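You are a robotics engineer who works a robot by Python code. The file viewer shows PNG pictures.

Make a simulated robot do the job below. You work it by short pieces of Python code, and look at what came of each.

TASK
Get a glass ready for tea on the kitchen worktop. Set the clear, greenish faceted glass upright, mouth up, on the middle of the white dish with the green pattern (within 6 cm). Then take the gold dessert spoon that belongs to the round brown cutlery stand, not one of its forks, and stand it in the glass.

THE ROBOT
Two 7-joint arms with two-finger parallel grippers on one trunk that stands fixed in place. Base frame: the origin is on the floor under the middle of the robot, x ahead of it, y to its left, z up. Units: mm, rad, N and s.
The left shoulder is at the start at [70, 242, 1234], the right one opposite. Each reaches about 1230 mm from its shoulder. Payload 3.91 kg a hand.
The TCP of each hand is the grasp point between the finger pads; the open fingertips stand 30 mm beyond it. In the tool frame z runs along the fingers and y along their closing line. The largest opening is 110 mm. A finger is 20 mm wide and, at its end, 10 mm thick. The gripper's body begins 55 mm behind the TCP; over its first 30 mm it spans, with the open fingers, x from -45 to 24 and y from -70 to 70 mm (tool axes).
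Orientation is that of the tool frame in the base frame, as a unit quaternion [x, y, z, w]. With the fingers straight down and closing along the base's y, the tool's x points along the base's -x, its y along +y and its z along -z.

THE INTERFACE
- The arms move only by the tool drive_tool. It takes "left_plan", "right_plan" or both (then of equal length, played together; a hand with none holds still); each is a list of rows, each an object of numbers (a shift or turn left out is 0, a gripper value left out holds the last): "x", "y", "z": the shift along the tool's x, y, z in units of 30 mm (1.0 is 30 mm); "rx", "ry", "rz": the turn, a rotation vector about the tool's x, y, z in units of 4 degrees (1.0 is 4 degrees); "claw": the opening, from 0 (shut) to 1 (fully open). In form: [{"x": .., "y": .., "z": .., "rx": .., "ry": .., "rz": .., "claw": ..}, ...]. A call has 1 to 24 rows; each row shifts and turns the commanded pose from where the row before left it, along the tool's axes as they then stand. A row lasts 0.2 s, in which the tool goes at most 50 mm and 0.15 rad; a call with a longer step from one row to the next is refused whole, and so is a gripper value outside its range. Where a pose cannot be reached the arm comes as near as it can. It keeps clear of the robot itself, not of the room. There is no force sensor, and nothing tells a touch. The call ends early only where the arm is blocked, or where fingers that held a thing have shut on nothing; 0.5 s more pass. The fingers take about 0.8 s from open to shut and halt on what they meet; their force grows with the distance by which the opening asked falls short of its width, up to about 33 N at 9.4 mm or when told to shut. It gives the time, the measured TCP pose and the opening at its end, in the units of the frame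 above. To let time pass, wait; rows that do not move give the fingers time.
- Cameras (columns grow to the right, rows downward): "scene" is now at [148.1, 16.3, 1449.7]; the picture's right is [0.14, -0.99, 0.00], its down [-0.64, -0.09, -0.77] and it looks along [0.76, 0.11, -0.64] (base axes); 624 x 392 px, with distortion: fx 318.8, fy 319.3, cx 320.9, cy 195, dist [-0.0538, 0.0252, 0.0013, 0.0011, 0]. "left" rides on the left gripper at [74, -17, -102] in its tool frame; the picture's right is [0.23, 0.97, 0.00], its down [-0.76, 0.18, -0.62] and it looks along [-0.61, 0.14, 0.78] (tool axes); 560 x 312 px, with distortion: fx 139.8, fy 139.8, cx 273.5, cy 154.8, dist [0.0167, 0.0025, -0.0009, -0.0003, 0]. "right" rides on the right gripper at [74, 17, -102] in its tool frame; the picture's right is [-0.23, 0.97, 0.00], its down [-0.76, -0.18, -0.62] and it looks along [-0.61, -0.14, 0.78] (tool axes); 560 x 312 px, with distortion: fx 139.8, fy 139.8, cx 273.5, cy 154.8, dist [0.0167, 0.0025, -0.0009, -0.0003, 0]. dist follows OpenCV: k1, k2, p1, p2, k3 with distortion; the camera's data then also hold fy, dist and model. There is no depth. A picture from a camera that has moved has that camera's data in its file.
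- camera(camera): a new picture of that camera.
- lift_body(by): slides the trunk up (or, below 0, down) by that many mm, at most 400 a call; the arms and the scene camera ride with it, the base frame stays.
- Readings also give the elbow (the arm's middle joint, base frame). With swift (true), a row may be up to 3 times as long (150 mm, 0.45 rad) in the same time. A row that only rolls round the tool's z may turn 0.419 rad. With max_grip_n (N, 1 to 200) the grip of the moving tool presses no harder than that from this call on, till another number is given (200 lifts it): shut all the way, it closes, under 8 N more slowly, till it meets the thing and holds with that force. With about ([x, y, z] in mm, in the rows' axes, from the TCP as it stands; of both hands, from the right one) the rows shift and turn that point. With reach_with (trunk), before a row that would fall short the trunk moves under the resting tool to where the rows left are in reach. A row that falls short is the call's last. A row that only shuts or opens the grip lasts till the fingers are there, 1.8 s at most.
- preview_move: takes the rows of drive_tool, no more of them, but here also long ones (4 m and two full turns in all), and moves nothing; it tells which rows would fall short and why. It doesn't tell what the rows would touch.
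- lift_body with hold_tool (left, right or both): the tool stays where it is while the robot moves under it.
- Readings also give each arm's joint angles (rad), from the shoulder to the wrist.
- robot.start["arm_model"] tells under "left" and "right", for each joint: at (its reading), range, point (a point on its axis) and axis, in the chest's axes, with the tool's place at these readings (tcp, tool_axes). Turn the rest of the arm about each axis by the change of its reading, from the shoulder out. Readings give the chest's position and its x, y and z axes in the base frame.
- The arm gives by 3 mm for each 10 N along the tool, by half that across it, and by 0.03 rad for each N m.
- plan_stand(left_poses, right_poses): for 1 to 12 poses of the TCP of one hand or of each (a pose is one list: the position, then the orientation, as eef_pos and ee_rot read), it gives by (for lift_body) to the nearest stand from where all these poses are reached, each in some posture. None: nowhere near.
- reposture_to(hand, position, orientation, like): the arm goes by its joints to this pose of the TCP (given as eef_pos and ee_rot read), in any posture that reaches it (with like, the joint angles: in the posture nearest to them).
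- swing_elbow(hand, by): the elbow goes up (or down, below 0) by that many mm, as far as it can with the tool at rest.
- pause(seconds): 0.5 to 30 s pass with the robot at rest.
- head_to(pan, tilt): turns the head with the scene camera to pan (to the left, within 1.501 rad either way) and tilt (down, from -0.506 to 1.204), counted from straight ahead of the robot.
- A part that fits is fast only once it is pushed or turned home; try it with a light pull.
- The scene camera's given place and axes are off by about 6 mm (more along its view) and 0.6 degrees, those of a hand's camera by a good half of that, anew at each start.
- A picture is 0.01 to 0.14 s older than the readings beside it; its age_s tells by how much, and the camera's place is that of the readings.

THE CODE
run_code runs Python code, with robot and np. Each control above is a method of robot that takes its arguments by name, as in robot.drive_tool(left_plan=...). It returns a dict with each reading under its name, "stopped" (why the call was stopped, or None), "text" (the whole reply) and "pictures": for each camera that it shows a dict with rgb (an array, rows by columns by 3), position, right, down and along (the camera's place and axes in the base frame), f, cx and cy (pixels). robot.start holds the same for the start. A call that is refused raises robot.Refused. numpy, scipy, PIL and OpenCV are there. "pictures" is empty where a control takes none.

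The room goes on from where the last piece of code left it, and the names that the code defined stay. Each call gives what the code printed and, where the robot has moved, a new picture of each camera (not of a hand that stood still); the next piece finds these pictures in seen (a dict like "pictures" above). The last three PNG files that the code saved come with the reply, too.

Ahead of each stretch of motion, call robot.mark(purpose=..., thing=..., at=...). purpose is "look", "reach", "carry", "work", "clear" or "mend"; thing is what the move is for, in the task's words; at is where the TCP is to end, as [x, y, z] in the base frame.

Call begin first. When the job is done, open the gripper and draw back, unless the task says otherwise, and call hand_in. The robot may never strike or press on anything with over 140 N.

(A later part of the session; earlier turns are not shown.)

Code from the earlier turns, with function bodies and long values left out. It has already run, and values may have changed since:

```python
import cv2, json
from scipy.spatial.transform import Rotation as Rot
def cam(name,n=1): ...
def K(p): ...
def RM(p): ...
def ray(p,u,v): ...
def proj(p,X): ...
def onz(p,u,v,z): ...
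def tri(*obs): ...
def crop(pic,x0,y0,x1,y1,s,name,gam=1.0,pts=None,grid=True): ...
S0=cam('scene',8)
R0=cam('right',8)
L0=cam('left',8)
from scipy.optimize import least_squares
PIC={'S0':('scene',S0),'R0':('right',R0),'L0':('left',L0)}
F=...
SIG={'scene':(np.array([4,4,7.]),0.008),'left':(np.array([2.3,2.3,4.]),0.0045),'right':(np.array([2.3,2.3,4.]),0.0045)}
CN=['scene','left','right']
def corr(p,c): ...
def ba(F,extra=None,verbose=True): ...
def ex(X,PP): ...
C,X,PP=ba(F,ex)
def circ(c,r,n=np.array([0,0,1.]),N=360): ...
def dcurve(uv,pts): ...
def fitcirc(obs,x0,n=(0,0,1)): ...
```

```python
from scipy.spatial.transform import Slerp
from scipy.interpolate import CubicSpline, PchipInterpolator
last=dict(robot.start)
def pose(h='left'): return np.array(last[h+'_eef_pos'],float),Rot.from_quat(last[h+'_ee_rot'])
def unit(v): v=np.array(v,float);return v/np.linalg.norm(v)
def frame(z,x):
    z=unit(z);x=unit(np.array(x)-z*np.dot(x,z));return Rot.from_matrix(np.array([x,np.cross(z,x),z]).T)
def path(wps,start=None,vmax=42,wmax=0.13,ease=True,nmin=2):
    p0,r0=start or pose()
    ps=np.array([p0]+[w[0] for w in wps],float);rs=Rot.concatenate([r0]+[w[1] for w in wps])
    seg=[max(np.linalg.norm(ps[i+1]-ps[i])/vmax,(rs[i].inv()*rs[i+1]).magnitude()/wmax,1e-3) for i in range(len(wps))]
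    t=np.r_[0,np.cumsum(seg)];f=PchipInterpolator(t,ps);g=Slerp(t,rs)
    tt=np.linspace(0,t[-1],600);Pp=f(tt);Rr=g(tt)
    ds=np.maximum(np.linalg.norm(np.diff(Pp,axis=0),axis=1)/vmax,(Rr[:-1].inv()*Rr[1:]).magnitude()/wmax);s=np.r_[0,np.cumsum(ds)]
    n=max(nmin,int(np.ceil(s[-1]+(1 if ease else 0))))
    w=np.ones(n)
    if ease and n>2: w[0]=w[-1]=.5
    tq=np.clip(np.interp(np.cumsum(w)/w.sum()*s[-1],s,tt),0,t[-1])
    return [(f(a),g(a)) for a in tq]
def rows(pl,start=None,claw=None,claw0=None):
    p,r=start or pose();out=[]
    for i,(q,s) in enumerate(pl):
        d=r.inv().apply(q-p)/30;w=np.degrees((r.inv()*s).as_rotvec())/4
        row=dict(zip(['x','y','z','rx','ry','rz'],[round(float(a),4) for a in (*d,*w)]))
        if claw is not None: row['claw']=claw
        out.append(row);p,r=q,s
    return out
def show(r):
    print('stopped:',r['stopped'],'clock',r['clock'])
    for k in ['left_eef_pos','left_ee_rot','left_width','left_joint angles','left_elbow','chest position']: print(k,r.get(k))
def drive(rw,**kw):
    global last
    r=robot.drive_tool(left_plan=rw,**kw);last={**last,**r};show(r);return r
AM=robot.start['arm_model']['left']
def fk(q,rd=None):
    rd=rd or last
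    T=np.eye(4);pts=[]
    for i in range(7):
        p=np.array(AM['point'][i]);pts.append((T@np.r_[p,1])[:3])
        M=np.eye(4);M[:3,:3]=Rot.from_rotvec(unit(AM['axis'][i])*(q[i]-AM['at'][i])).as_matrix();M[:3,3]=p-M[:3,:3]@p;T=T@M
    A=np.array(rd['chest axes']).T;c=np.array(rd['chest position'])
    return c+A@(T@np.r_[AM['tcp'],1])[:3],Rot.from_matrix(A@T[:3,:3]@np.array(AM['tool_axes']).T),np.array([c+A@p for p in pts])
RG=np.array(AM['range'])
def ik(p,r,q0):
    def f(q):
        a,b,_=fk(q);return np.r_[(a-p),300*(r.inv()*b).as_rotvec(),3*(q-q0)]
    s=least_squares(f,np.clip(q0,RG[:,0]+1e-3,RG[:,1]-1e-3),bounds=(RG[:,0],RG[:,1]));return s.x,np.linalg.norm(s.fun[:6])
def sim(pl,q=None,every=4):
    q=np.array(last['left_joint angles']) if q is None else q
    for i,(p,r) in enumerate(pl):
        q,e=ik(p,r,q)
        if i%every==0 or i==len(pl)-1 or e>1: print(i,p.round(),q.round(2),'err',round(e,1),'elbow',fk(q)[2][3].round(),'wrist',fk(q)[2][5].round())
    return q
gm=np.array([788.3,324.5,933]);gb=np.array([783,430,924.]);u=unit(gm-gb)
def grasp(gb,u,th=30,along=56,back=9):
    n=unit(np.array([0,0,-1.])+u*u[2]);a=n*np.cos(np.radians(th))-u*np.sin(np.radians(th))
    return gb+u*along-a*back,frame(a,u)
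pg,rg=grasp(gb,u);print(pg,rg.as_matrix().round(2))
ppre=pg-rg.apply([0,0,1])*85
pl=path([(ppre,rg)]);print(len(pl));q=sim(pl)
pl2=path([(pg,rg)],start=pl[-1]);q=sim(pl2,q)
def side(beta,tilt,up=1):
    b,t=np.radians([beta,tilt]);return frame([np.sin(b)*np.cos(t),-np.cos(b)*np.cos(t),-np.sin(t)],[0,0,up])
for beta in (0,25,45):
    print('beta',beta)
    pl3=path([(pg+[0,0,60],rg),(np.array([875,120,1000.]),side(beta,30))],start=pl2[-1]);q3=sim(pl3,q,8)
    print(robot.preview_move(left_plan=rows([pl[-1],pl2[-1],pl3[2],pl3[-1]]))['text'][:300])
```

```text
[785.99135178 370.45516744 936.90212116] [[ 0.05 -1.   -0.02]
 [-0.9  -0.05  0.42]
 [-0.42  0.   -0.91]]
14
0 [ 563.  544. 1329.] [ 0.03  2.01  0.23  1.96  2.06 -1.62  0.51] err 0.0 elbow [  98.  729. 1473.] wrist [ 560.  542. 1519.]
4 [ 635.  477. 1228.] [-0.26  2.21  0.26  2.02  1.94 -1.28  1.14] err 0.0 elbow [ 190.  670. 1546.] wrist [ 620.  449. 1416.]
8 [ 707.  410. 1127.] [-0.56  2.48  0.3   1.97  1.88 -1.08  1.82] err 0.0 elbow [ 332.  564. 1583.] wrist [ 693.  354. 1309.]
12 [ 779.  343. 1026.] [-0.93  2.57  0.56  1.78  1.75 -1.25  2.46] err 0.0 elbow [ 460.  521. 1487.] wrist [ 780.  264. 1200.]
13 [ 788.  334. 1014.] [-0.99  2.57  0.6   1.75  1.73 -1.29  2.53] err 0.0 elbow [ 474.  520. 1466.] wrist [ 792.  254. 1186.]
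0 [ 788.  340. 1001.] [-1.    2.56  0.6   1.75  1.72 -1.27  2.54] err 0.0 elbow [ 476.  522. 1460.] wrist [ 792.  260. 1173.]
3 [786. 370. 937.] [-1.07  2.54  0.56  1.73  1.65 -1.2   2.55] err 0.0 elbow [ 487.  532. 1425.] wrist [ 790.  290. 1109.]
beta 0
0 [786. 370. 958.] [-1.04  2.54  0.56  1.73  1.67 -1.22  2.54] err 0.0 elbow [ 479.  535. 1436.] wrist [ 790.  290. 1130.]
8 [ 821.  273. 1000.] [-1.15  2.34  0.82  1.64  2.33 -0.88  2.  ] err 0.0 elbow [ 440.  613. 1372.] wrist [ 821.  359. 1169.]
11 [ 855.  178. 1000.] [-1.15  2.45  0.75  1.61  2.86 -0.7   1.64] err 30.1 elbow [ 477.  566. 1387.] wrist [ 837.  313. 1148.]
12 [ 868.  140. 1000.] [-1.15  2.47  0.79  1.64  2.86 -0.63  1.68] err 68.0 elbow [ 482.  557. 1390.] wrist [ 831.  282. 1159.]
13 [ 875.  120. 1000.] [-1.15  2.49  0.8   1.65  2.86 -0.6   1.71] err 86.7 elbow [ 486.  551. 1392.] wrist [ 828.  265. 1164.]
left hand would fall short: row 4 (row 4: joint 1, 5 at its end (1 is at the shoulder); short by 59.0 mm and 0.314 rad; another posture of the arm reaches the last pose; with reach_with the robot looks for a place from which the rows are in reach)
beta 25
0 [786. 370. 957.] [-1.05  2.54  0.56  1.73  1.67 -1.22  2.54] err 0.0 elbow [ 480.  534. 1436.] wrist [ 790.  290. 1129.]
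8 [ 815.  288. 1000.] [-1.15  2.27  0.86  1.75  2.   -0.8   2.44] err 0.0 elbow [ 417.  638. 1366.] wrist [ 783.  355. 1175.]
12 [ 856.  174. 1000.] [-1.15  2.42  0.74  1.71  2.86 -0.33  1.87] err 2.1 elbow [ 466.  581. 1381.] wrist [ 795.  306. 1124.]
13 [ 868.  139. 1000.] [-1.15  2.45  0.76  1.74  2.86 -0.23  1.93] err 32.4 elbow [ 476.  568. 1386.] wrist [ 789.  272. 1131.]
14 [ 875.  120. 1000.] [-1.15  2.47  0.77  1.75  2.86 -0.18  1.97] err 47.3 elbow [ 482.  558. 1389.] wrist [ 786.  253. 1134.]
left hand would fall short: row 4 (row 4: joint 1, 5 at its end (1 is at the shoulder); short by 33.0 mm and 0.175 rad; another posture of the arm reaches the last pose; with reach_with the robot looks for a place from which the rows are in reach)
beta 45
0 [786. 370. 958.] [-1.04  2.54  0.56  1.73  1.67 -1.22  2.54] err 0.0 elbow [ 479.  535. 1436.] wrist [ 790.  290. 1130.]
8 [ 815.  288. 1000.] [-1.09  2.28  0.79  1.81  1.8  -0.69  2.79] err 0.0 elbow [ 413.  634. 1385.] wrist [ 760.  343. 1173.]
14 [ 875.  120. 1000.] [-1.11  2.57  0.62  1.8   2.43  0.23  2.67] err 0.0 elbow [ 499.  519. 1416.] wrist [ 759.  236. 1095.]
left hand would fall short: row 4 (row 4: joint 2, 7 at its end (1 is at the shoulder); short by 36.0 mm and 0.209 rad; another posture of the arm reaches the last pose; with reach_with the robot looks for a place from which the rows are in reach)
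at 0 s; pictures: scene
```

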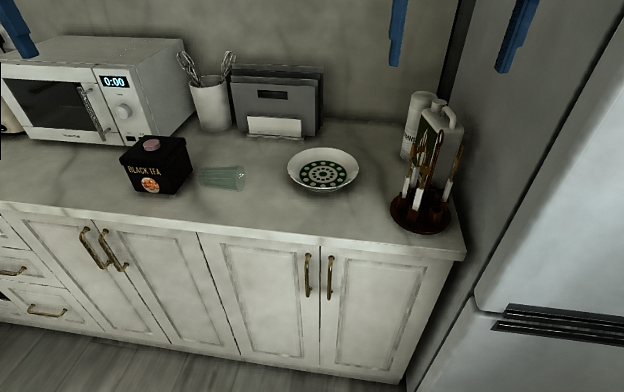

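```python
AX=[unit(a) for a in AM['axis']];PT=np.array(AM['point']);AT=np.array(AM['at']);TA=np.array(AM['tool_axes']).T;TC=np.array(AM['tcp'])
def fkj(q,rd=None,dz=0):
    rd=rd or last;R=np.array(rd['chest axes']).T;t=np.array(rd['chest position'],float)+[0,0,dz];ps=[];ax=[]
    for i in range(7):
        ps.append(R@PT[i]+t);ax.append(R@AX[i]);M=cv2.Rodrigues(AX[i]*(q[i]-AT[i]))[0];t=t+R@(PT[i]-M@PT[i]);R=R@M
    p=R@TC+t;ps=np.array(ps);ax=np.array(ax)
    return p,R@TA,ps,np.r_[np.cross(ax,p-ps).T,300*ax.T]
def ik2(p,r,q,n=60,dz=0,center=0.0):
    q=np.array(q,float);Rm=r.as_matrix()
    for it in range(n):
        a,b,_,J=fkj(q,dz=dz);e=np.r_[p-a,300*Rot.from_matrix(Rm@b.T).as_rotvec()]
        if np.linalg.norm(e)<.2 and (it>3 or not center):break
        Ji=J.T@np.linalg.inv(J@J.T+100*np.eye(6));dq=Ji@e
        if center and it<3:
            x=(q-RG.mean(1))/(np.ptp(RG,axis=1)/2);dq+=(np.eye(7)-Ji@J)@(-center*x**5)
        dq*=min(1,.4/np.abs(dq).max());q=np.clip(q+dq,RG[:,0],RG[:,1])
    return q,np.linalg.norm(e)
def marg(q): return np.minimum(q-RG[:,0],RG[:,1]-q).min()
rng=np.random.default_rng(0)
def fam(p,r,N=120,dz=0):
    out=[]
    for i in range(N):
        q,e=ik2(p,r,rng.uniform(RG[:,0],RG[:,1]),dz=dz)
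        if e<1 and marg(q)>.1 and all(np.abs(q-o).max()>.35 for o in out): out.append(q)
    out.sort(key=lambda q:(np.sign(q[5]),np.sign(q[2]),fkj(q)[2][3][2]))
    for q in out: print('  ',q.round(2),'m',round(marg(q),2),'elbow',fkj(q,dz=dz)[2][3].round())
    return out
print('grasp');f1=fam(pg,rg)
print('place');f2=fam(np.array([875,120,963.]),side(30,30))
print('spoon');f3=fam(np.array([752,-90,970.]),side(25,0))
print('ins');f4=fam(np.array([875,110,1025.]),side(35,15,-1))
```

```text
grasp
   [ 1.85  0.78 -2.2   1.73  1.44 -1.47  2.54] m 0.36 elbow [ 464.  604. 1323.]
   [ 1.3   0.88 -1.44  1.73 -2.03  1.86 -0.72] m 0.15 elbow [ 430.  636. 1140.]
   [ 1.72  0.83 -2.02  1.73 -1.78  1.58 -0.62] m 0.43 elbow [ 455.  621. 1278.]
place
   [ 0.57  0.33 -0.3   1.69  1.12 -1.25  2.56] m 0.45 elbow [377. 408. 820.]
   [ 0.74  0.61 -0.68  1.69  1.34 -0.93  2.69] m 0.32 elbow [397. 534. 916.]
   [ 1.12  0.81 -1.28  1.69  1.61 -0.55  2.74] m 0.26 elbow [ 433.  610. 1072.]
   [ 1.58  0.8  -1.92  1.69  2.14 -0.23  2.47] m 0.53 elbow [ 471.  607. 1226.]
   [ 1.88  0.65 -2.38  1.69 -2.36 -0.18  0.91] m 0.18 elbow [ 501.  551. 1345.]
   [ 0.55 -0.19  0.23  1.69  0.67 -1.7   2.2 ] m 0.21 elbow [379. 147. 800.]
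   [ 0.53  0.08 -0.04  1.69 -2.22  1.49 -0.73] m 0.48 elbow [372. 286. 787.]
   [ 0.91  0.74 -0.97  1.69 -1.67  0.74 -0.41] m 0.82 elbow [414. 584. 992.]
   [ 1.47  0.82 -1.76  1.69 -1.21  0.3  -0.52] m 0.8 elbow [ 461.  614. 1188.]
   [ 1.7   0.76 -2.09  1.69 -0.56  0.16 -1.04] m 0.48 elbow [ 481.  593. 1268.]
   [ 1.82  0.7  -2.29  1.69  0.39  0.15 -1.89] m 0.28 elbow [ 495.  568. 1320.]
spoon
   [ 0.4   0.23 -0.53  1.87  1.26 -0.68  2.45] m 0.55 elbow [304. 348. 757.]
   [ 0.65  0.5  -0.91  1.87  1.31 -0.31  2.68] m 0.32 elbow [383. 475. 858.]
   [ 0.91  0.62 -1.26  1.87  0.65 -0.06 -2.76] m 0.25 elbow [441. 527. 961.]
   [ 0.94  0.62 -1.3   1.87  0.23 -0.05 -2.32] m 0.64 elbow [447. 529. 972.]
   [ 0.96  0.63 -1.33  1.87 -0.17 -0.05 -1.9 ] m 0.64 elbow [451. 531. 980.]
   [ 1.    0.64 -1.38  1.87 -0.75 -0.06 -1.3 ] m 0.64 elbow [459. 534. 995.]
   [ 1.26  0.64 -1.7   1.87 -1.31 -0.26 -0.59] m 0.64 elbow [ 501.  537. 1090.]
   [ 1.66  0.5  -2.23  1.87 -1.27 -0.65 -0.34] m 0.34 elbow [ 558.  476. 1257.]
   [ 0.24 -0.22 -0.13  1.87 -2.07  1.15 -0.94] m 0.18 elbow [232. 119. 733.]
   [ 0.57  0.44 -0.8   1.87 -1.83  0.4  -0.54] m 0.64 elbow [361. 448. 827.]
   [ 0.85  0.6  -1.19  1.87 -2.07  0.1  -0.07] m 0.64 elbow [430. 519. 939.]
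   [ 0.91  0.62 -1.26  1.87 -2.47  0.06  0.37] m 0.39 elbow [441. 527. 961.]
   [ 1.03  0.64 -1.42  1.87  2.19  0.08  2.06] m 0.64 elbow [ 464.  536. 1006.]
   [ 1.33  0.63 -1.79  1.87  1.83  0.32  2.61] m 0.39 elbow [ 512.  533. 1118.]
ins
   [ 0.59  0.43 -0.39  1.76  1.23 -0.92 -0.49] m 0.75 elbow [373. 455. 839.]
   [ 0.95  0.79 -1.03  1.76  1.47 -0.43 -0.31] m 0.75 elbow [ 410.  603. 1016.]
   [ 1.35  0.86 -1.58  1.77  1.74 -0.12 -0.35] m 0.75 elbow [ 440.  629. 1153.]
   [ 1.49  0.85 -1.77  1.76  2.42 -0.04 -0.96] m 0.44 elbow [ 451.  626. 1197.]
   [ 1.55  0.84 -1.85  1.76 -2.52 -0.03 -2.27] m 0.34 elbow [ 455.  623. 1216.]
   [ 1.62  0.83 -1.95  1.76 -1.89 -0.08 -2.86] m 0.14 elbow [ 461.  617. 1241.]
   [ 0.51  0.02  0.01  1.76  0.99 -1.32 -0.71] m 0.43 elbow [365. 256. 780.]
   [ 0.63  0.51 -0.48  1.76 -1.87  0.83  2.69] m 0.31 elbow [378. 490. 864.]
   [ 1.23  0.86 -1.41  1.76 -1.52  0.21  2.84] m 0.16 elbow [ 431.  627. 1112.]
   [ 1.48  0.85 -1.75  1.76 -0.88  0.04  2.33] m 0.67 elbow [ 450.  627. 1193.]
   [ 1.51  0.85 -1.79  1.76 -0.44  0.03  1.91] m 0.75 elbow [ 452.  625. 1202.]
   [ 1.52  0.85 -1.81  1.76 -0.05  0.03  1.53] m 0.75 elbow [ 453.  625. 1207.]
   [ 1.55  0.84 -1.84  1.76  0.61  0.03  0.88] m 0.72 elbow [ 455.  623. 1216.]
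   [ 1.58  0.84 -1.88  1.76  0.98  0.05  0.52] m 0.68 elbow [ 457.  621. 1225.]
   [ 0.52 -0.1   0.12  1.76 -2.24  1.43  2.35] m 0.3 elbow [367. 193. 785.]
at 0 s; pictures: none, as the robot has not moved
```

```python
ppre=pg-rg.apply([0,0,1])*110
qA,e=ik2(ppre,rg,[1.65,0.85,-1.9,1.73,1.35,-1.6,2.5]);print(ppre,qA.round(2),e,fkj(qA)[2][3].round())
q0=np.array(last['left_joint angles'])
for s in np.linspace(0,1,11):
    p,R_,ps,_=fkj(q0+(qA-q0)*s);print(round(s,1),p.round(),R_[:,2].round(2),'elb',ps[3].round(),'wr',ps[5].round())
def sim(pl,q=None,every=4,center=0,dz=0):
    q=np.array(last['left_joint angles']) if q is None else q
    for i,(p,r) in enumerate(pl):
        q,e=ik2(p,r,q,center=center,dz=dz)
        if i%every==0 or i==len(pl)-1 or e>1: print(i,p.round(),q.round(2),'err',round(e,1),'elbow',fkj(q,dz=dz)[2][3].round(),'wrist',fkj(q,dz=dz)[2][5].round())
    return q
q=sim(path([(pg,rg)],start=(ppre,rg)),qA)
for beta in (0,20,35):
    print(beta)
    pl3=path([(pg+[0,0,50],rg),(np.array([875,120,1000.]),side(beta,30))],start=(pg,rg));sim(pl3,q,5)
```

```text
[ 788.33518102  323.79969851 1036.49014094] [ 1.75  0.81 -1.87  1.75  1.42 -1.75  2.54] 0.039118582239432 [ 463.  610. 1296.]
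0.0 [ 544.  550. 1348.] [ 0.01  0.   -1.  ] elb [  84.  735. 1461.] wr [ 543.  550. 1538.]
0.1 [ 537.  605. 1295.] [ 0.01 -0.07 -1.  ] elb [  64.  760. 1396.] wr [ 536.  619. 1484.]
0.2 [ 542.  633. 1231.] [-0.01 -0.14 -0.99] elb [  66.  776. 1330.] wr [ 544.  659. 1419.]
0.3 [ 561.  633. 1166.] [-0.03 -0.19 -0.98] elb [  87.  784. 1269.] wr [ 568.  669. 1353.]
0.4 [ 591.  608. 1108.] [-0.07 -0.22 -0.97] elb [ 127.  782. 1218.] wr [ 604.  650. 1293.]
0.5 [ 627.  564. 1061.] [-0.11 -0.21 -0.97] elb [ 181.  771. 1182.] wr [ 649.  605. 1246.]
0.6 [ 665.  508. 1029.] [-0.15 -0.16 -0.98] elb [ 243.  752. 1165.] wr [ 694.  539. 1215.]
0.7 [ 701.  449. 1012.] [-0.16 -0.07 -0.98] elb [ 308.  725. 1169.] wr [ 733.  462. 1199.]
0.8 [ 733.  394. 1008.] [-0.15  0.07 -0.99] elb [ 370.  692. 1194.] wr [ 762.  381. 1195.]
0.9 [ 762.  351. 1016.] [-0.1   0.24 -0.97] elb [ 423.  653. 1237.] wr [ 781.  306. 1199.]
1.0 [ 788.  324. 1036.] [-0.02  0.42 -0.91] elb [ 463.  610. 1296.] wr [ 792.  243. 1209.]
0 [ 788.  332. 1020.] [ 1.74  0.82 -1.88  1.75  1.4  -1.73  2.53] err 0.0 elbow [ 461.  614. 1289.] wrist [ 792.  251. 1192.]
3 [786. 370. 937.] [ 1.65  0.85 -1.92  1.73  1.32 -1.63  2.51] err 0.0 elbow [ 450.  628. 1254.] wrist [ 790.  290. 1109.]
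0
0 [786. 370. 957.] [ 1.68  0.86 -1.92  1.73  1.33 -1.65  2.51] err 0.0 elbow [ 448.  630. 1262.] wrist [ 790.  290. 1129.]
5 [798. 335. 996.] [ 1.62  0.96 -1.73  1.71  1.66 -1.39  2.34] err 0.0 elbow [ 410.  664. 1244.] wrist [ 800.  355. 1185.]
10 [ 843.  211. 1000.] [ 1.41  0.88 -1.52  1.58  2.09 -1.07  2.11] err 0.0 elbow [ 440.  634. 1177.] wrist [ 842.  339. 1141.]
13 [ 875.  120. 1000.] [ 1.28  0.75 -1.38  1.48  2.3  -0.95  1.95] err 0.0 elbow [ 475.  584. 1119.] wrist [ 875.  285. 1095.]
20
0 [786. 370. 958.] [ 1.68  0.86 -1.92  1.73  1.33 -1.65  2.51] err 0.0 elbow [ 448.  630. 1262.] wrist [ 790.  290. 1130.]
5 [799. 335. 996.] [ 1.62  0.98 -1.73  1.74  1.59 -1.34  2.49] err 0.0 elbow [ 403.  670. 1244.] wrist [ 786.  353. 1185.]
10 [ 842.  212. 1000.] [ 1.42  0.93 -1.54  1.7   1.88 -0.86  2.45] err 0.0 elbow [ 419.  653. 1183.] wrist [ 801.  332. 1141.]
13 [ 875.  120. 1000.] [ 1.29  0.82 -1.43  1.64  2.02 -0.61  2.38] err 0.0 elbow [ 451.  613. 1129.] wrist [ 819.  275. 1095.]
35
0 [786. 370. 957.] [ 1.68  0.86 -1.92  1.73  1.33 -1.65  2.51] err 0.0 elbow [ 448.  630. 1262.] wrist [ 790.  290. 1129.]
5 [796. 341. 995.] [ 1.63  0.98 -1.74  1.77  1.52 -1.35  2.59] err 0.0 elbow [ 401.  672. 1247.] wrist [ 776.  347. 1184.]
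10 [834. 235. 999.] [ 1.47  0.97 -1.6   1.78  1.63 -0.84  2.77] err 0.0 elbow [ 404.  668. 1200.] wrist [ 771.  331. 1151.]
14 [ 875.  120. 1000.] [ 1.33  0.85 -1.51  1.75  1.51 -0.44  3.  ] err 3.4 elbow [ 445.  623. 1145.] wrist [ 781.  255. 1095.]
at 0 s; pictures: none, as the robot has not moved
```

```python
pent=pg-rg.apply([0,0,1])*210+[-15,0,0]
qA,e=ik2(pent,rg,[1.8,0.8,-1.85,1.75,1.45,-1.8,2.5]);print(pent,qA.round(2),e,fkj(qA)[2][3].round())
for s in np.linspace(0,1,11):
    p,R_,ps,_=fkj(q0+(qA-q0)*s);print(round(s,1),p.round(),R_[:,2].round(2),'elb',ps[3].round(),'wr',ps[5].round())
```

```text
[ 775.46593488  281.38563585 1127.02470437] [ 1.84  0.77 -1.81  1.78  1.52 -1.86  2.57] 0.0061253015188977855 [ 471.  593. 1336.]
0.0 [ 544.  550. 1348.] [ 0.01  0.   -1.  ] elb [  84.  735. 1461.] wr [ 543.  550. 1538.]
0.1 [ 534.  602. 1300.] [ 0.   -0.08 -1.  ] elb [  63.  761. 1395.] wr [ 534.  617. 1489.]
0.2 [ 539.  626. 1242.] [-0.01 -0.15 -0.99] elb [  66.  777. 1326.] wr [ 540.  655. 1430.]
0.3 [ 558.  622. 1184.] [-0.04 -0.22 -0.98] elb [  90.  784. 1264.] wr [ 565.  663. 1370.]
0.4 [ 589.  593. 1135.] [-0.07 -0.25 -0.97] elb [ 134.  781. 1214.] wr [ 603.  640. 1318.]
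0.5 [ 627.  545. 1099.] [-0.12 -0.24 -0.96] elb [ 192.  768. 1182.] wr [ 649.  591. 1282.]
0.6 [ 666.  485. 1078.] [-0.15 -0.19 -0.97] elb [ 258.  747. 1171.] wr [ 695.  522. 1263.]
0.7 [ 701.  422. 1073.] [-0.17 -0.09 -0.98] elb [ 325.  718. 1182.] wr [ 733.  439. 1259.]
0.8 [ 731.  362. 1080.] [-0.15  0.05 -0.99] elb [ 387.  682. 1216.] wr [ 760.  352. 1268.]
0.9 [ 755.  314. 1098.] [-0.1   0.23 -0.97] elb [ 437.  640. 1268.] wr [ 775.  270. 1282.]
1.0 [ 775.  281. 1127.] [-0.02  0.42 -0.91] elb [ 471.  593. 1336.] wr [ 780.  201. 1299.]
at 0 s; pictures: none, as the robot has not moved
```

```python
robot.mark(purpose='reach',thing='the clear, greenish faceted glass',at=pg.round().tolist())
r=robot.reposture_to(hand='left',position=pent.round(1).tolist(),orientation=rg.as_quat().tolist(),like=qA.tolist())
last={**last,**r};show(r)
S1=cam('scene',4);L1=cam('left',6);R1=cam('right',4)
crop(L1,0,0,560,312,2,'a.png',0.9)
crop(S1,0,0,624,392,2,'b.png',0.8)
```

```text
stopped: None clock 7.9
left_eef_pos [773.8, 282.4, 1127.2]
left_ee_rot [0.707, -0.673, -0.156, -0.149]
left_width 109.4
left_joint angles [1.81, 0.789, -1.749, 1.808, 1.503, -1.897, 2.588]
left_elbow [468.2, 598.4, 1322.8]
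chest position [11.0, 0.4, 1232.4]
at 8 s; pictures: scene, left, a.png, b.png
```

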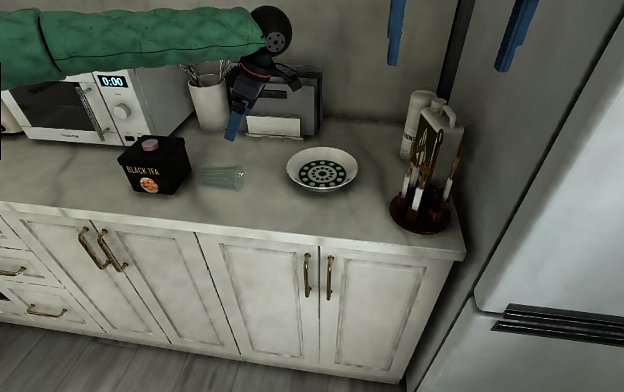

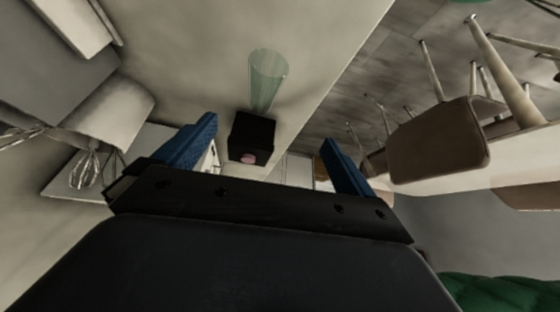

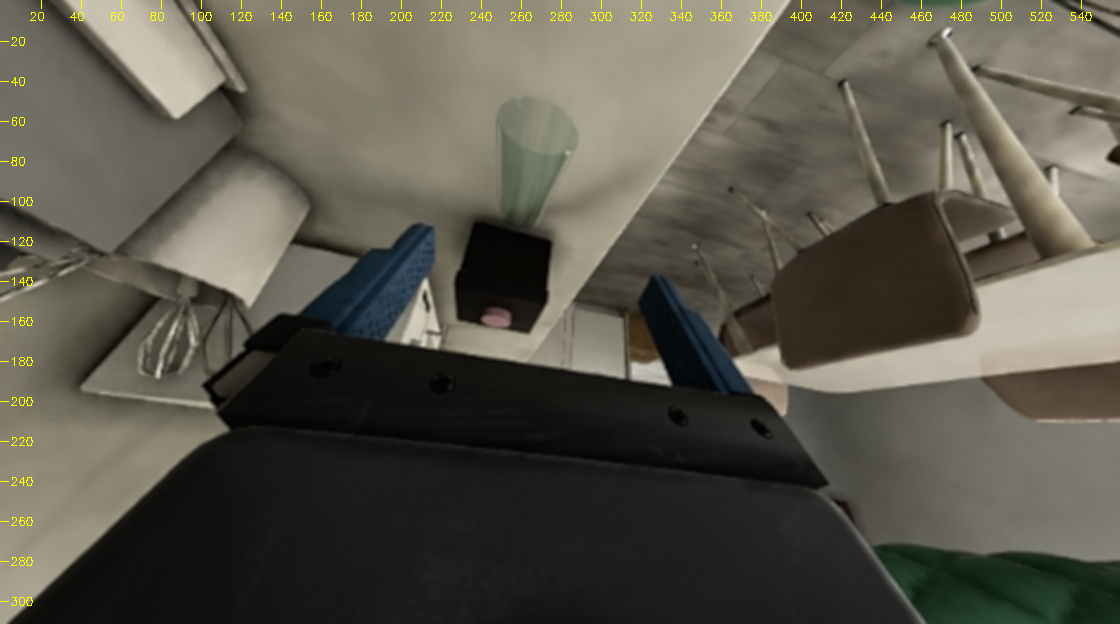

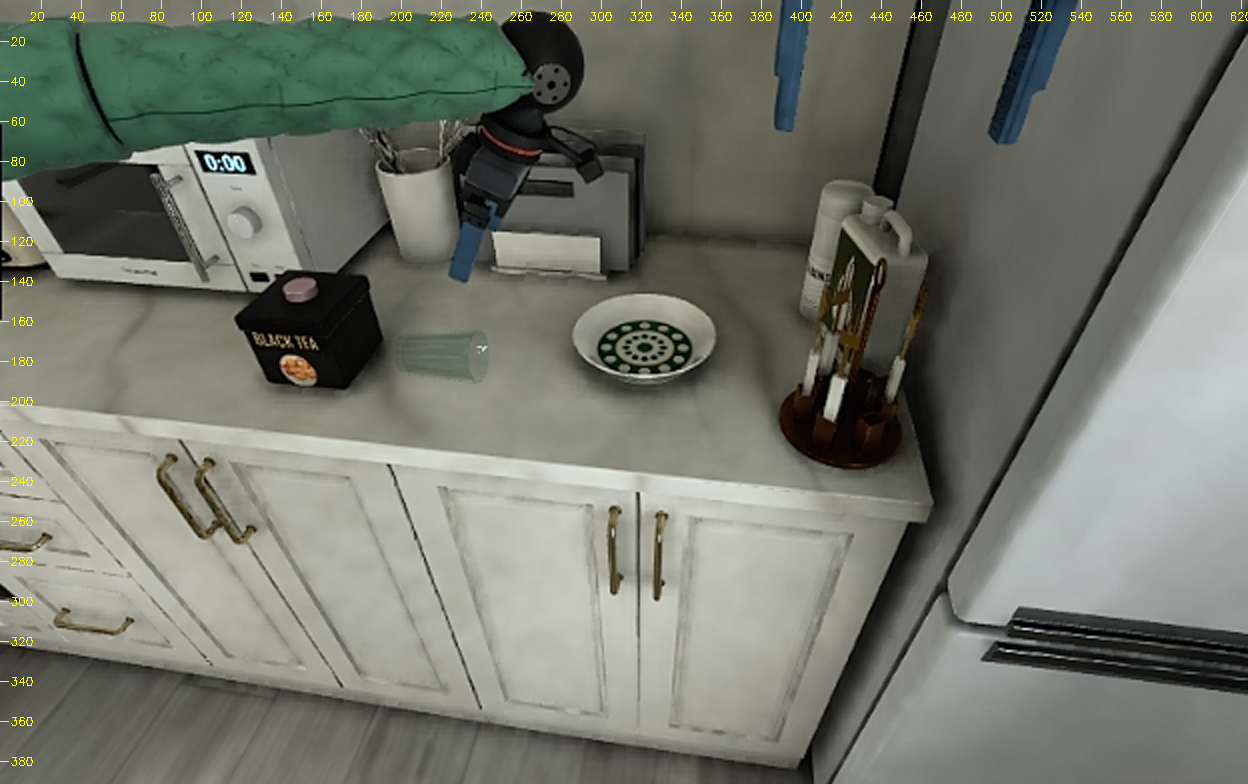

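```python
L1c=corr(L1,C['left'])
mod=np.r_[circ(gm,35.4,u,40),circ(gb,26,u,40)]
crop(L1c,215,35,315,175,8,'a.png',1.0,pts=np.r_[mod,[X['boxFR'],X['boxRR'],X['knob']]])
crop(corr(S1,C['scene']),185,100,315,200,8,'b.png',0.9,pts=np.r_[mod,pose()[0]+pose()[1].apply([[10,65,30],[-10,65,30],[10,-55,30],[-10,-55,30],[74,-17,-102]])])
crop(corr(R1,C['right']),360,70,560,260,5,'c.png',0.8,pts=np.r_[mod,pose()[0]+pose()[1].apply([[10,65,30],[-10,65,30],[10,55,30],[10,-55,30],[-10,-55,30],[10,-65,30],[74,-17,-102]])])
```

```text
at 8 s; pictures: a.png, b.png, c.png
```

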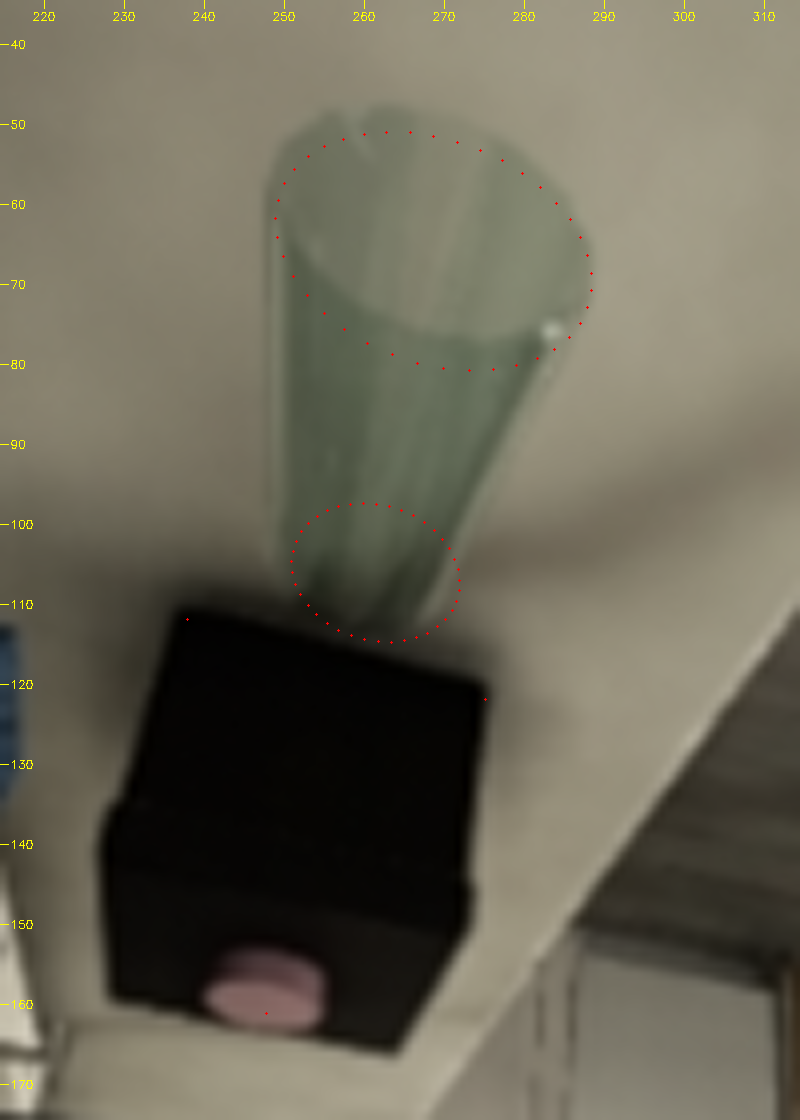

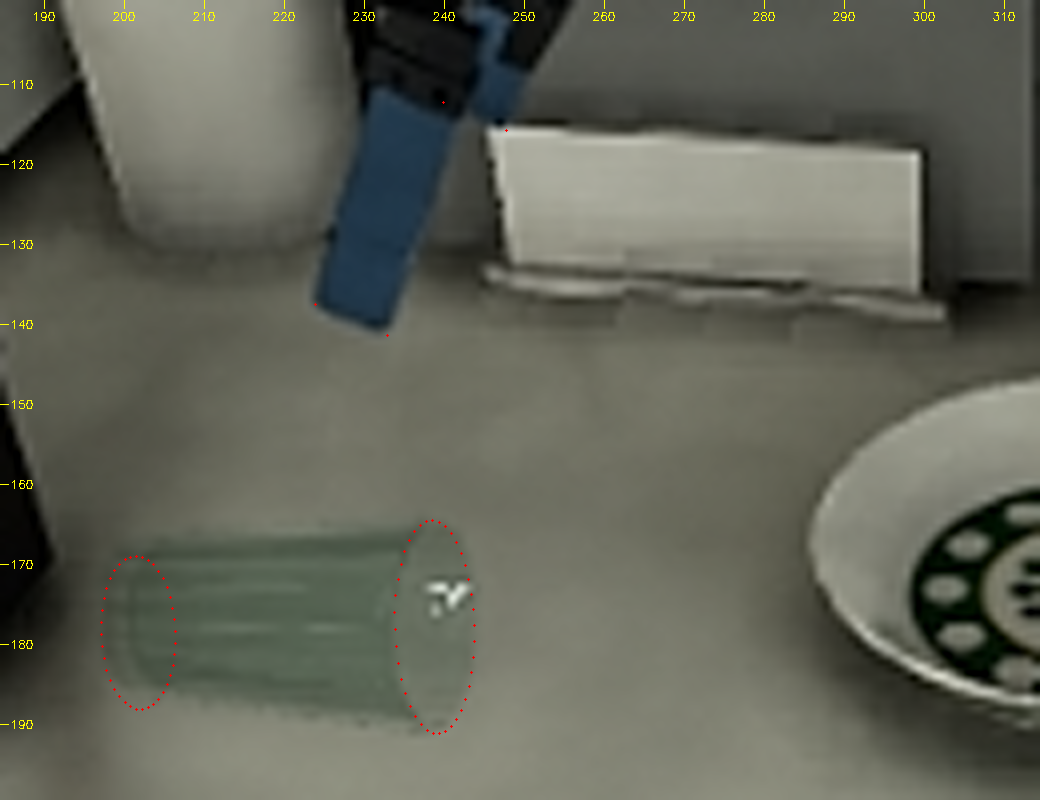

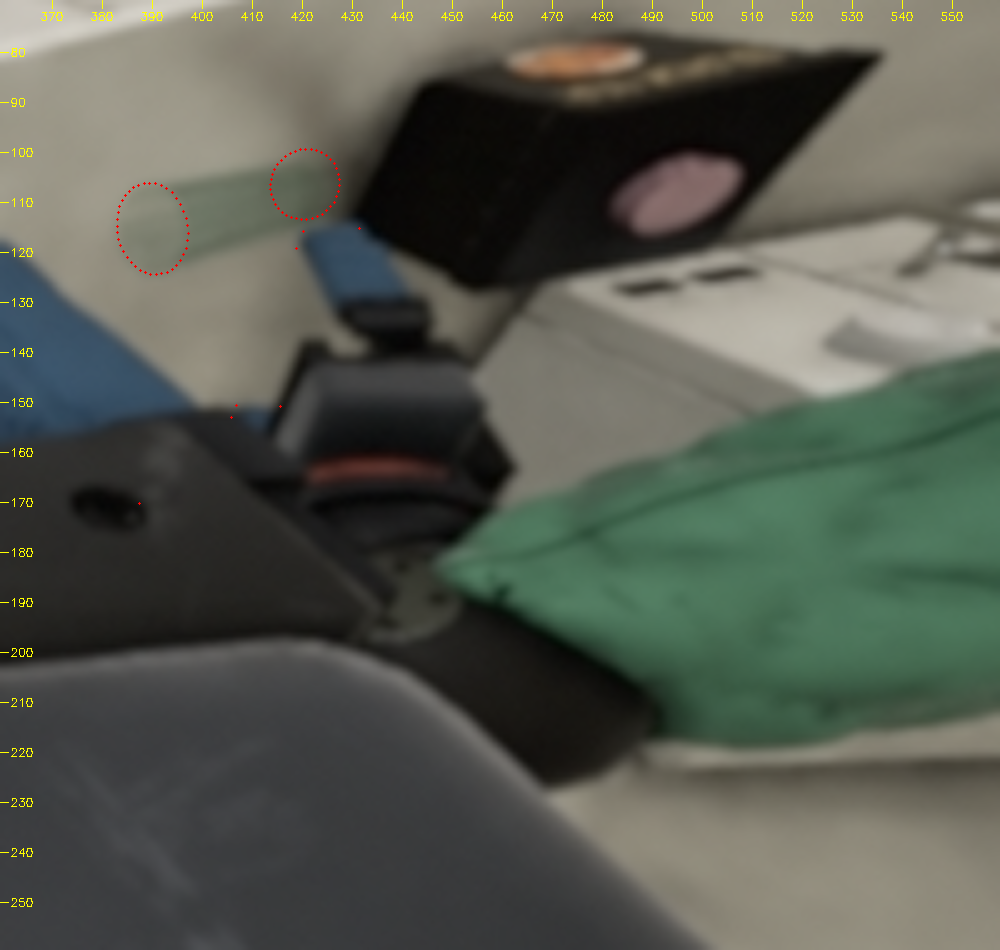

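```python
PIC.update({'S1':('scene',S1),'L1':('left',L1),'R1':('right',R1)})
F['boxFR']['L1']=(275.5,119.8);F['boxRR']['L1']=(236.5,109.8);F['knob']['L1']=(247.4,160.3)
F.pop('mouth');F.pop('gbase');F.pop('floor');F['sp_bot'].pop('R0')
P1,Rr1=pose()
TIPS=[('S1',P1+Rr1.apply([0,63,30]),(228.3,139.2)),('S1',P1+Rr1.apply([10,-55,30]),(247.7,115.7)),('R1',P1+Rr1.apply([0,64,30]),(425.5,115.5))]
MO={'S0':[(239.5,164.8),(244.7,176),(235,178),(239,191)],'R0':[(382.8,115),(396.2,115),(390,105.8),(390,124.4)],'L1':[(247.7,58),(262,47.5),(275,50.5),(285,59.5),(288.6,67.5),(273,77.3),(260,73.5),(251,51.5),(283.5,76)]}
F['mouth']={'S0':(239.7,177.7),'R0':(389.5,115.2),'L1':(268,61.5)}
def ex(X,PP):
    r=[(X['boxFR'][2]-X['boxRR'][2])/2,(X['boxFR'][2]-X['corner'][2])/5]
    for k,Xp,uv in TIPS: r+=list((proj(PP[k],Xp)[0]-uv)/1.0)
    return r
C,X,PP=ba(F,ex)
print('mouth',fitcirc(MO,[788,325,934,33],u))
DO={'S0':[(286.7,168),(358.5,168),(323,146.8),(323,188.5),(300,151.7),(345,151.3),(300,184.3),(345,184.3)],'L0':[(117.6,119),(132,107.2),(160,116.5),(174,133),(150,150),(130,139.5)],'R0':[(309.2,147),(328,161.2),(345,155),(326,125.5)]}
print('dish rim',fitcirc(DO,[878,113,935,95])[0])
for k,uvs in {'L1':[(300,132),(315,110.5),(394,0)],'S0':[(200,222),(400,243),(20,203)],'L0':[(280,103.5),(160,73)],'R0':[(370,78.5),(280,100)]}.items():
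    print(k,[onz(PP[k],*uv,898).round() for uv in uvs])
```

```text
scene [-0.8  1.5  0.8] [-0.28  0.23  0.29]
left [0.7 0.2 5.6] [ 0.04  0.33 -0.08]
right [-0.2  1.7  1.9] [-0.35 -0.35  0.28]
dish [881.2 112.1 901.6] {'S0': (0.1, 0.2), 'R0': (0.3, 0.3), 'L0': (-0.0, -0.0)}
knob [ 789.5  550.8 1024.1] {'S0': (-0.4, -0.2), 'R0': (-0.2, 0.2), 'L0': (-0.1, -0.5), 'L1': (-0.1, 0.1)}
stick [731.2 551.9 933.1] {'S0': (0.3, -0.1), 'R0': (0.1, 0.1), 'L0': (0.3, -0.3)}
boxFR [733.6 494.5 904.6] {'S0': (-0.1, 0.0), 'R0': (-0.3, -0.0), 'L0': (-0.1, -0.4), 'L1': (-0.3, 0.4)}
boxRR [846.3 494.  904.3] {'S0': (-0.0, 0.1), 'R0': (-0.1, 0.3), 'L1': (0.1, 0.2)}
btn [926.  728.6 946.8] {'S0': (0.4, 0.0), 'R0': (0.2, -0.0), 'L0': (0.3, -0.0)}
sp_top [ 762.1 -103.  1003.9] {'S0': (0.5, -1.1), 'R0': (0.1, -0.7), 'L0': (0.3, -0.4)}
sp_bot [ 764.7 -104.2  937.3] {'S0': (-0.0, 0.0), 'L0': (-0.0, 0.0)}
corner [ 635.  -236.2  907. ] {'S0': (-0.5, 0.1), 'R0': (-1.5, 0.4)}
rearfork_top [ 806.9 -125.8 1002.4] {'S0': (-0.1, 0.3), 'R0': (-0.1, -0.4), 'L0': (-0.2, 0.7)}
frontfork_top [ 725.2 -128.6 1001.7] {'S0': (0.1, 0.0), 'R0': (0.2, -0.0)}
rightfork_top [ 767.7 -202.3  998.5] {'S0': (-0.2, -0.0), 'R0': (-0.3, 0.0)}
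ringtop [ 763.7 -150.5 1128.9] {'S0': (0.3, 0.1), 'R0': (0.7, -0.0)}
mouth [791.8 325.2 931.9] {'S0': (0.0, 0.1), 'R0': (0.0, 0.3), 'L1': (0.0, 0.0)}
mouth (array([790.5, 324.6, 933.1,  35. ]), array([0.1, 0.5, 0.3, 0.3, 0.3, 0.9, 0.4, 0.3, 0.3, 0.1, 0.3, 1. , 0.3,
       0.2, 0.6, 0. , 0.9]))
dish rim [880.4 112.5 928.6 101.3]
L1 [array([639., 527., 898.]), array([642., 426., 898.]), array([647., 219., 898.])]
S0 [array([649., 384., 898.]), array([648., -96., 898.]), array([650., 898., 898.])]
L0 [array([652., 604., 898.]), array([650., 191., 898.])]
R0 [array([647., 247., 898.]), array([643., -77., 898.])]
at 8 s; pictures: none, as the robot has not moved
```

```python
gm=np.array([790.5,324.6,934]);gb=np.array([787,430,925.]);u=unit(gm-gb)
pg,rg=grasp(gb,u);print(pg)
robot.mark(purpose='reach',thing='the clear, greenish faceted glass',at=pg.round().tolist())
pl=path([(pg-rg.apply([0,0,62]),rg)])
print(robot.preview_move(left_plan=rows(pl))['text'])
r=drive(rows(pl))
L2=cam('left',6);S2=cam('scene',4)
mod=np.r_[circ(gm,35,u,40),circ(gb,25,u,40)]
crop(corr(L2,C['left']),180,20,370,200,5,'a.png',1.0,pts=np.r_[mod,[X['boxFR'],X['boxRR'],X['knob']]])
crop(corr(S2,C['scene']),150,60,330,210,6,'b.png',0.7,pts=mod)
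```

```text
[788.97863797 370.41473071 937.91048702]
every row is in reach
stopped: None clock 9.4
left_eef_pos [791.1, 342.1, 997.9]
left_ee_rot [0.702, -0.677, -0.158, -0.153]
left_width 109.4
left_joint angles [1.738, 0.838, -1.906, 1.777, 1.375, -1.703, 2.531]
left_elbow [454.7, 618.3, 1284.7]
chest position [11.1, 0.8, 1232.4]
at 9 s; pictures: scene, left, a.png, b.png
```

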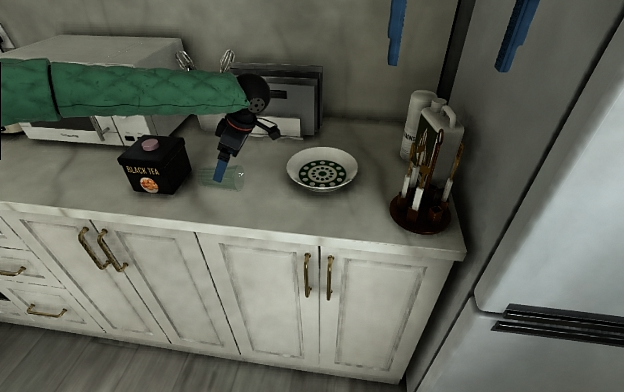

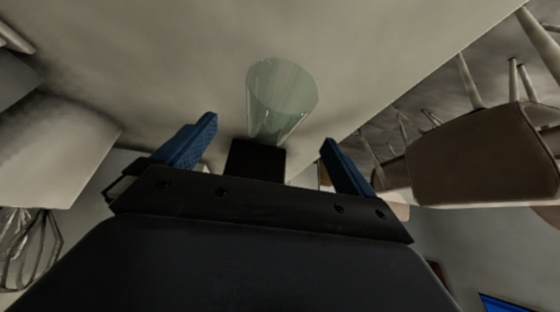

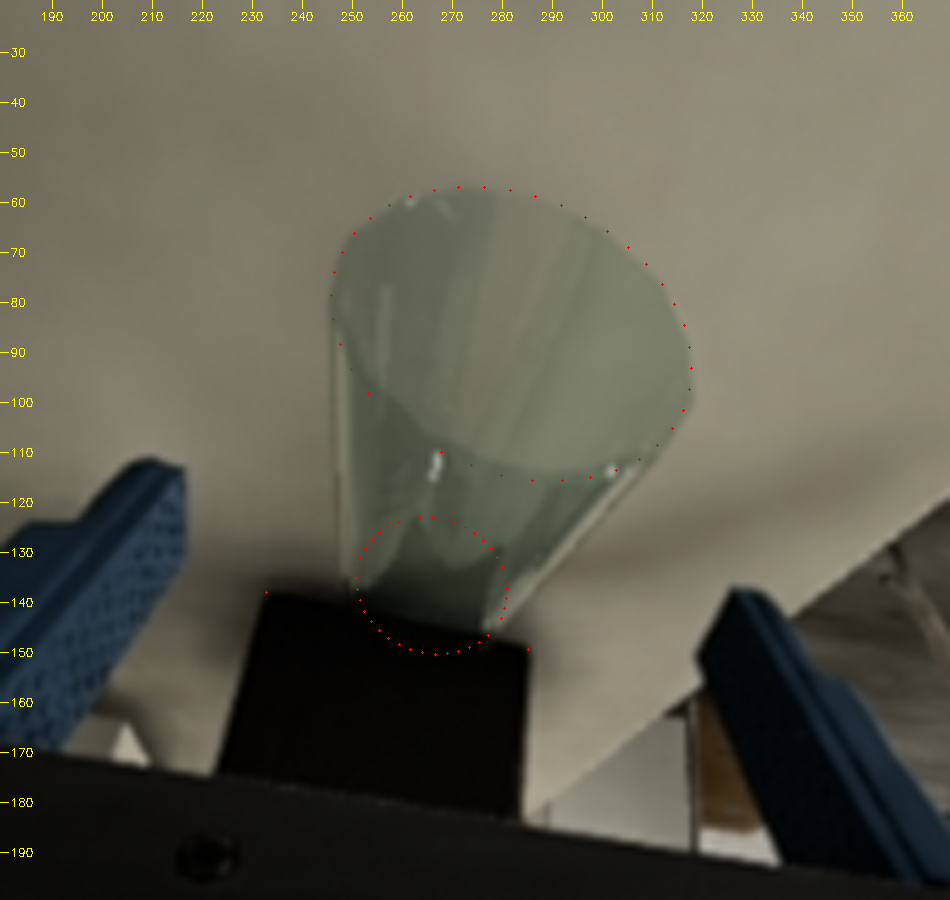

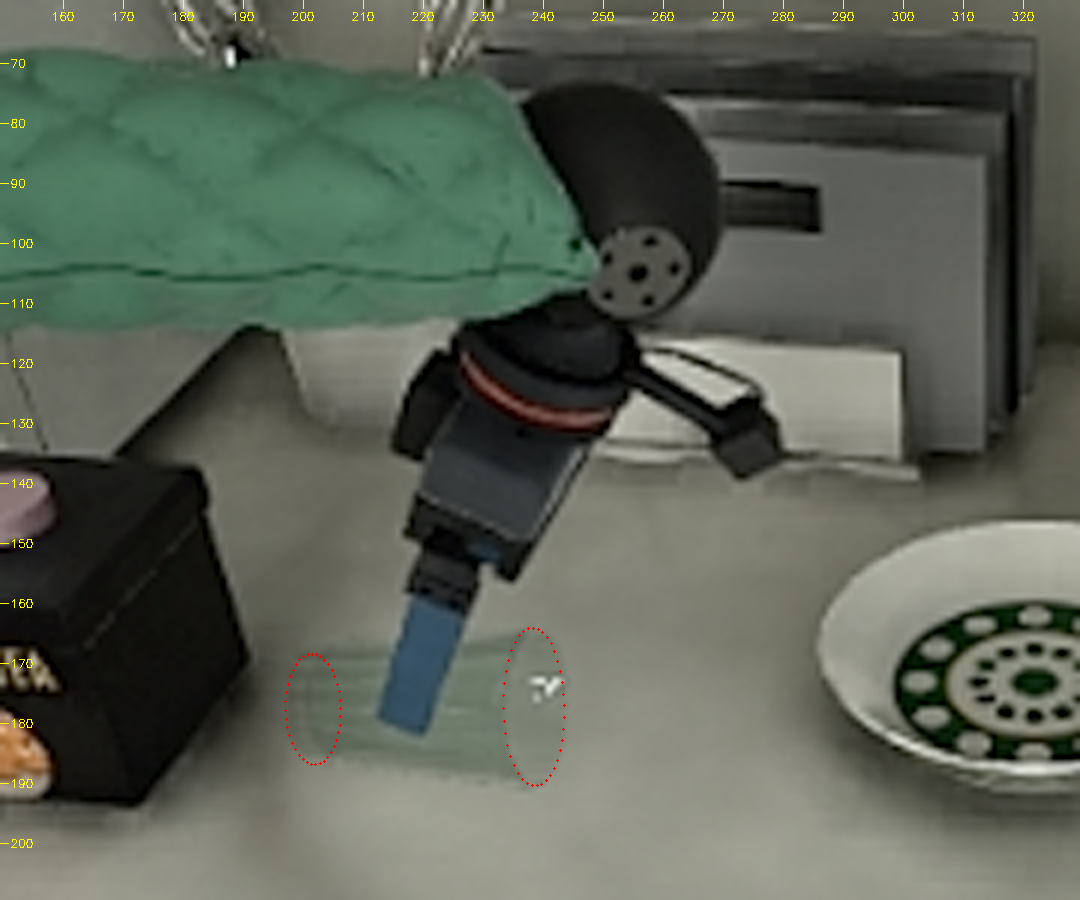

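```python
r=robot.camera(camera='left');print(r['text']);print(pl[-1][0],pl[-1][1].as_quat())
def campose(p,h='left'):
    sg=1 if h=='left' else -1
    M0=RM(L0);Rt0=Rot.from_quat(robot.start['left_ee_rot']);Mt=Rt0.as_matrix().T@M0;pt=Rt0.inv().apply(L0['position']-robot.start['left_eef_pos'])
    Rt=Rot.from_matrix(RM(p)@Mt.T);return p['position']-Rt.apply(pt),Rt
print(campose(L2)[0],campose(L2)[1].as_quat());print(campose(L1)[0],campose(L1)[1].as_quat())
PIC['L2']=('left',L2);F['boxFR']['L2']=(286,149);F['boxRR']['L2']=(232.8,138)
C,X,PP=ba(F,ex,False)
MO['L2']=[(245.8,78),(250,66),(260,59.5),(272,57.5),(290,61),(303,68),(312,77),(318,96),(311,108),(292,113.7),(276,111),(266,107.5),(255,98)]
print(fitcirc(MO,[788,325,934,33],u));print(X['boxFR'],X['boxRR'])
```

```text
taken
[789.85222681 344.10722685 994.04561045] [ 0.70154166 -0.67863238 -0.15631238 -0.1512079 ]
[791.00926278 342.21904943 997.37718998] [ 0.70188513 -0.67712759 -0.15933113 -0.1531962 ]
[ 776.24309049  281.89060759 1126.68956959] [ 0.70764821 -0.67270594 -0.15727161 -0.14821057]
(array([790.7, 325. , 932.7,  34.7]), array([0. , 0.4, 0.6, 0.3, 0.4, 1. , 0.4, 0.3, 0.6, 0. , 0. , 0.5, 0.7,
       0.2, 0.4, 0.1, 0.9, 0.7, 0.8, 0.1, 0.7, 1.1, 0.7, 0.3, 1. , 0.6,
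       0.7, 1. , 0.1, 0.4]))
[733.21991847 494.06778582 904.36964472] [846.52649273 494.10680944 904.09745773]
at 9 s; pictures: none, as the robot has not moved
```

```python
cmd=pl[-1]
pl=path([(pg,rg)],start=cmd,vmax=22)
r=drive(rows(pl,start=cmd));print(pg)
L3=cam('left',4)
crop(corr(L3,C['left']),170,60,400,220,5,'a.png',0.9,pts=mod)
print(campose(L3)[0])
```

```text
stopped: None clock 10.8
left_eef_pos [791.5, 370.1, 938.4]
left_ee_rot [0.701, -0.679, -0.157, -0.152]
left_width 109.4
left_joint angles [1.681, 0.86, -1.941, 1.749, 1.318, -1.63, 2.513]
left_elbow [446.3, 629.6, 1260.1]
chest position [10.9, 0.9, 1232.3]
[788.97863797 370.41473071 937.91048702]
[791.46078288 368.9775959  939.30423991]
at 11 s; pictures: scene, left, a.png
```

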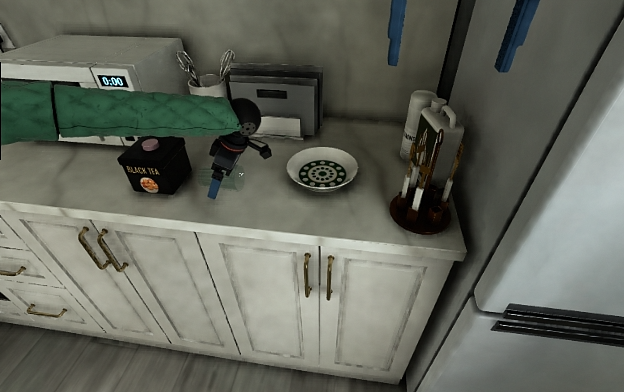

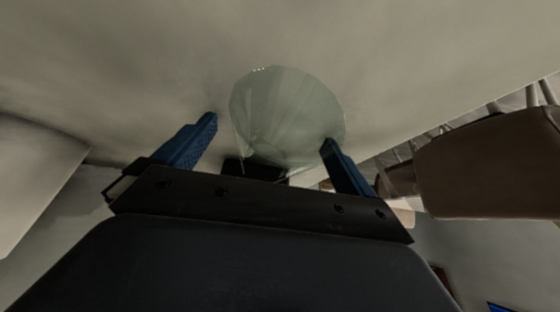

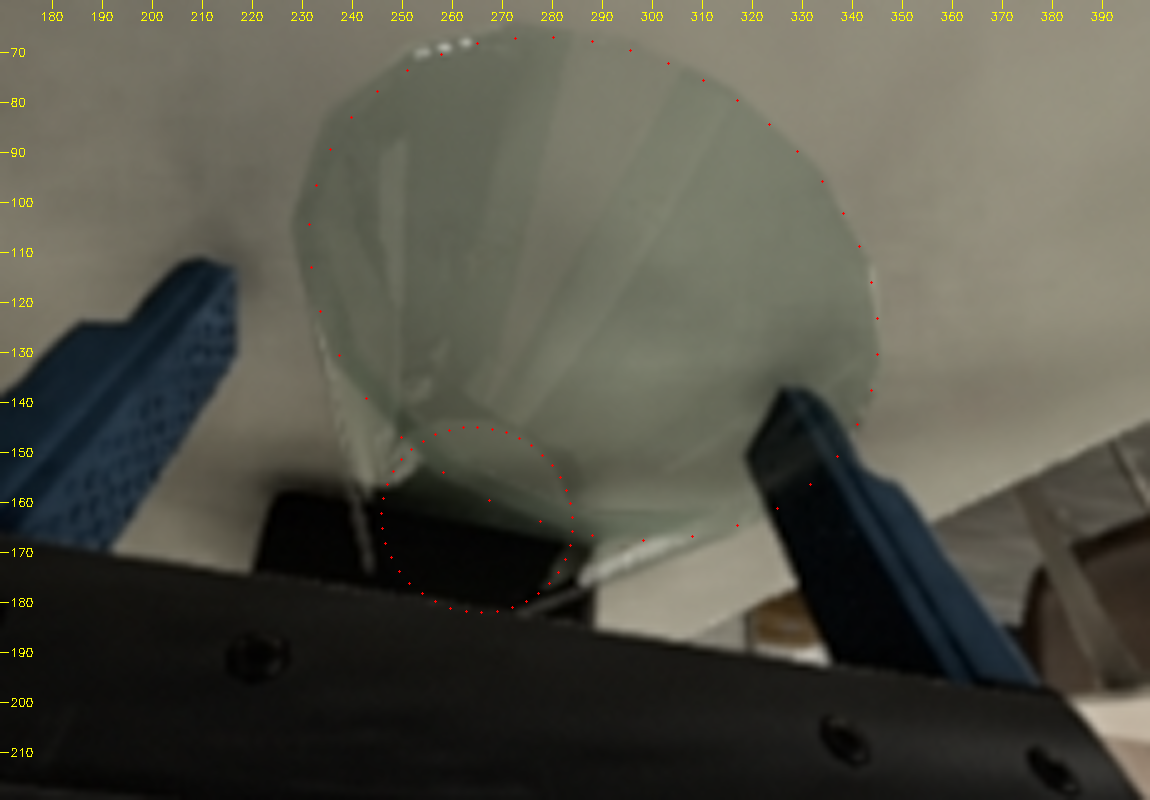

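```python
dR=rg*Rr1.inv()
RG_ent=Rot.from_quat(rg.as_quat())
_,rg_old=grasp(np.array([783,430,924.]),unit(np.array([788.3,324.5,933])-np.array([783,430,924.])))
dR=rg_old*Rr1.inv()
cmd=(pent+dR.apply(pg-P1),dR*rg);print('cmd',cmd[0],cmd[1].as_quat())
r=drive([{'claw':0}],max_grip_n=28)
L4=cam('left',4);S4=cam('scene',4)
crop(corr(L4,C['left']),170,60,400,220,5,'a.png',0.9,pts=mod)
for beta in (0,15,25):
    pl3=path([(cmd[0]+[0,-3,50],cmd[1]),(np.array([875,120,1000.]),side(beta,30))],start=cmd)
    print(beta,robot.preview_move(left_plan=rows(pl3+[(np.array([875,120,960.]),side(beta,30))],start=cmd))['text'])
```

```text
cmd [790.3805962  370.08736257 938.03512753] [ 0.70157202 -0.67803961 -0.15790877 -0.15206518]
stopped: None clock 12.6
left_eef_pos [791.5, 369.6, 938.9]
left_ee_rot [0.702, -0.678, -0.158, -0.151]
left_width 65.8
left_joint angles [1.679, 0.86, -1.936, 1.751, 1.319, -1.63, 2.512]
left_elbow [446.6, 630.6, 1260.1]
chest position [11.5, 0.4, 1232.6]
0 every row is in reach
15 every row is in reach
25 every row is in reach
at 13 s; pictures: scene, left, a.png
```

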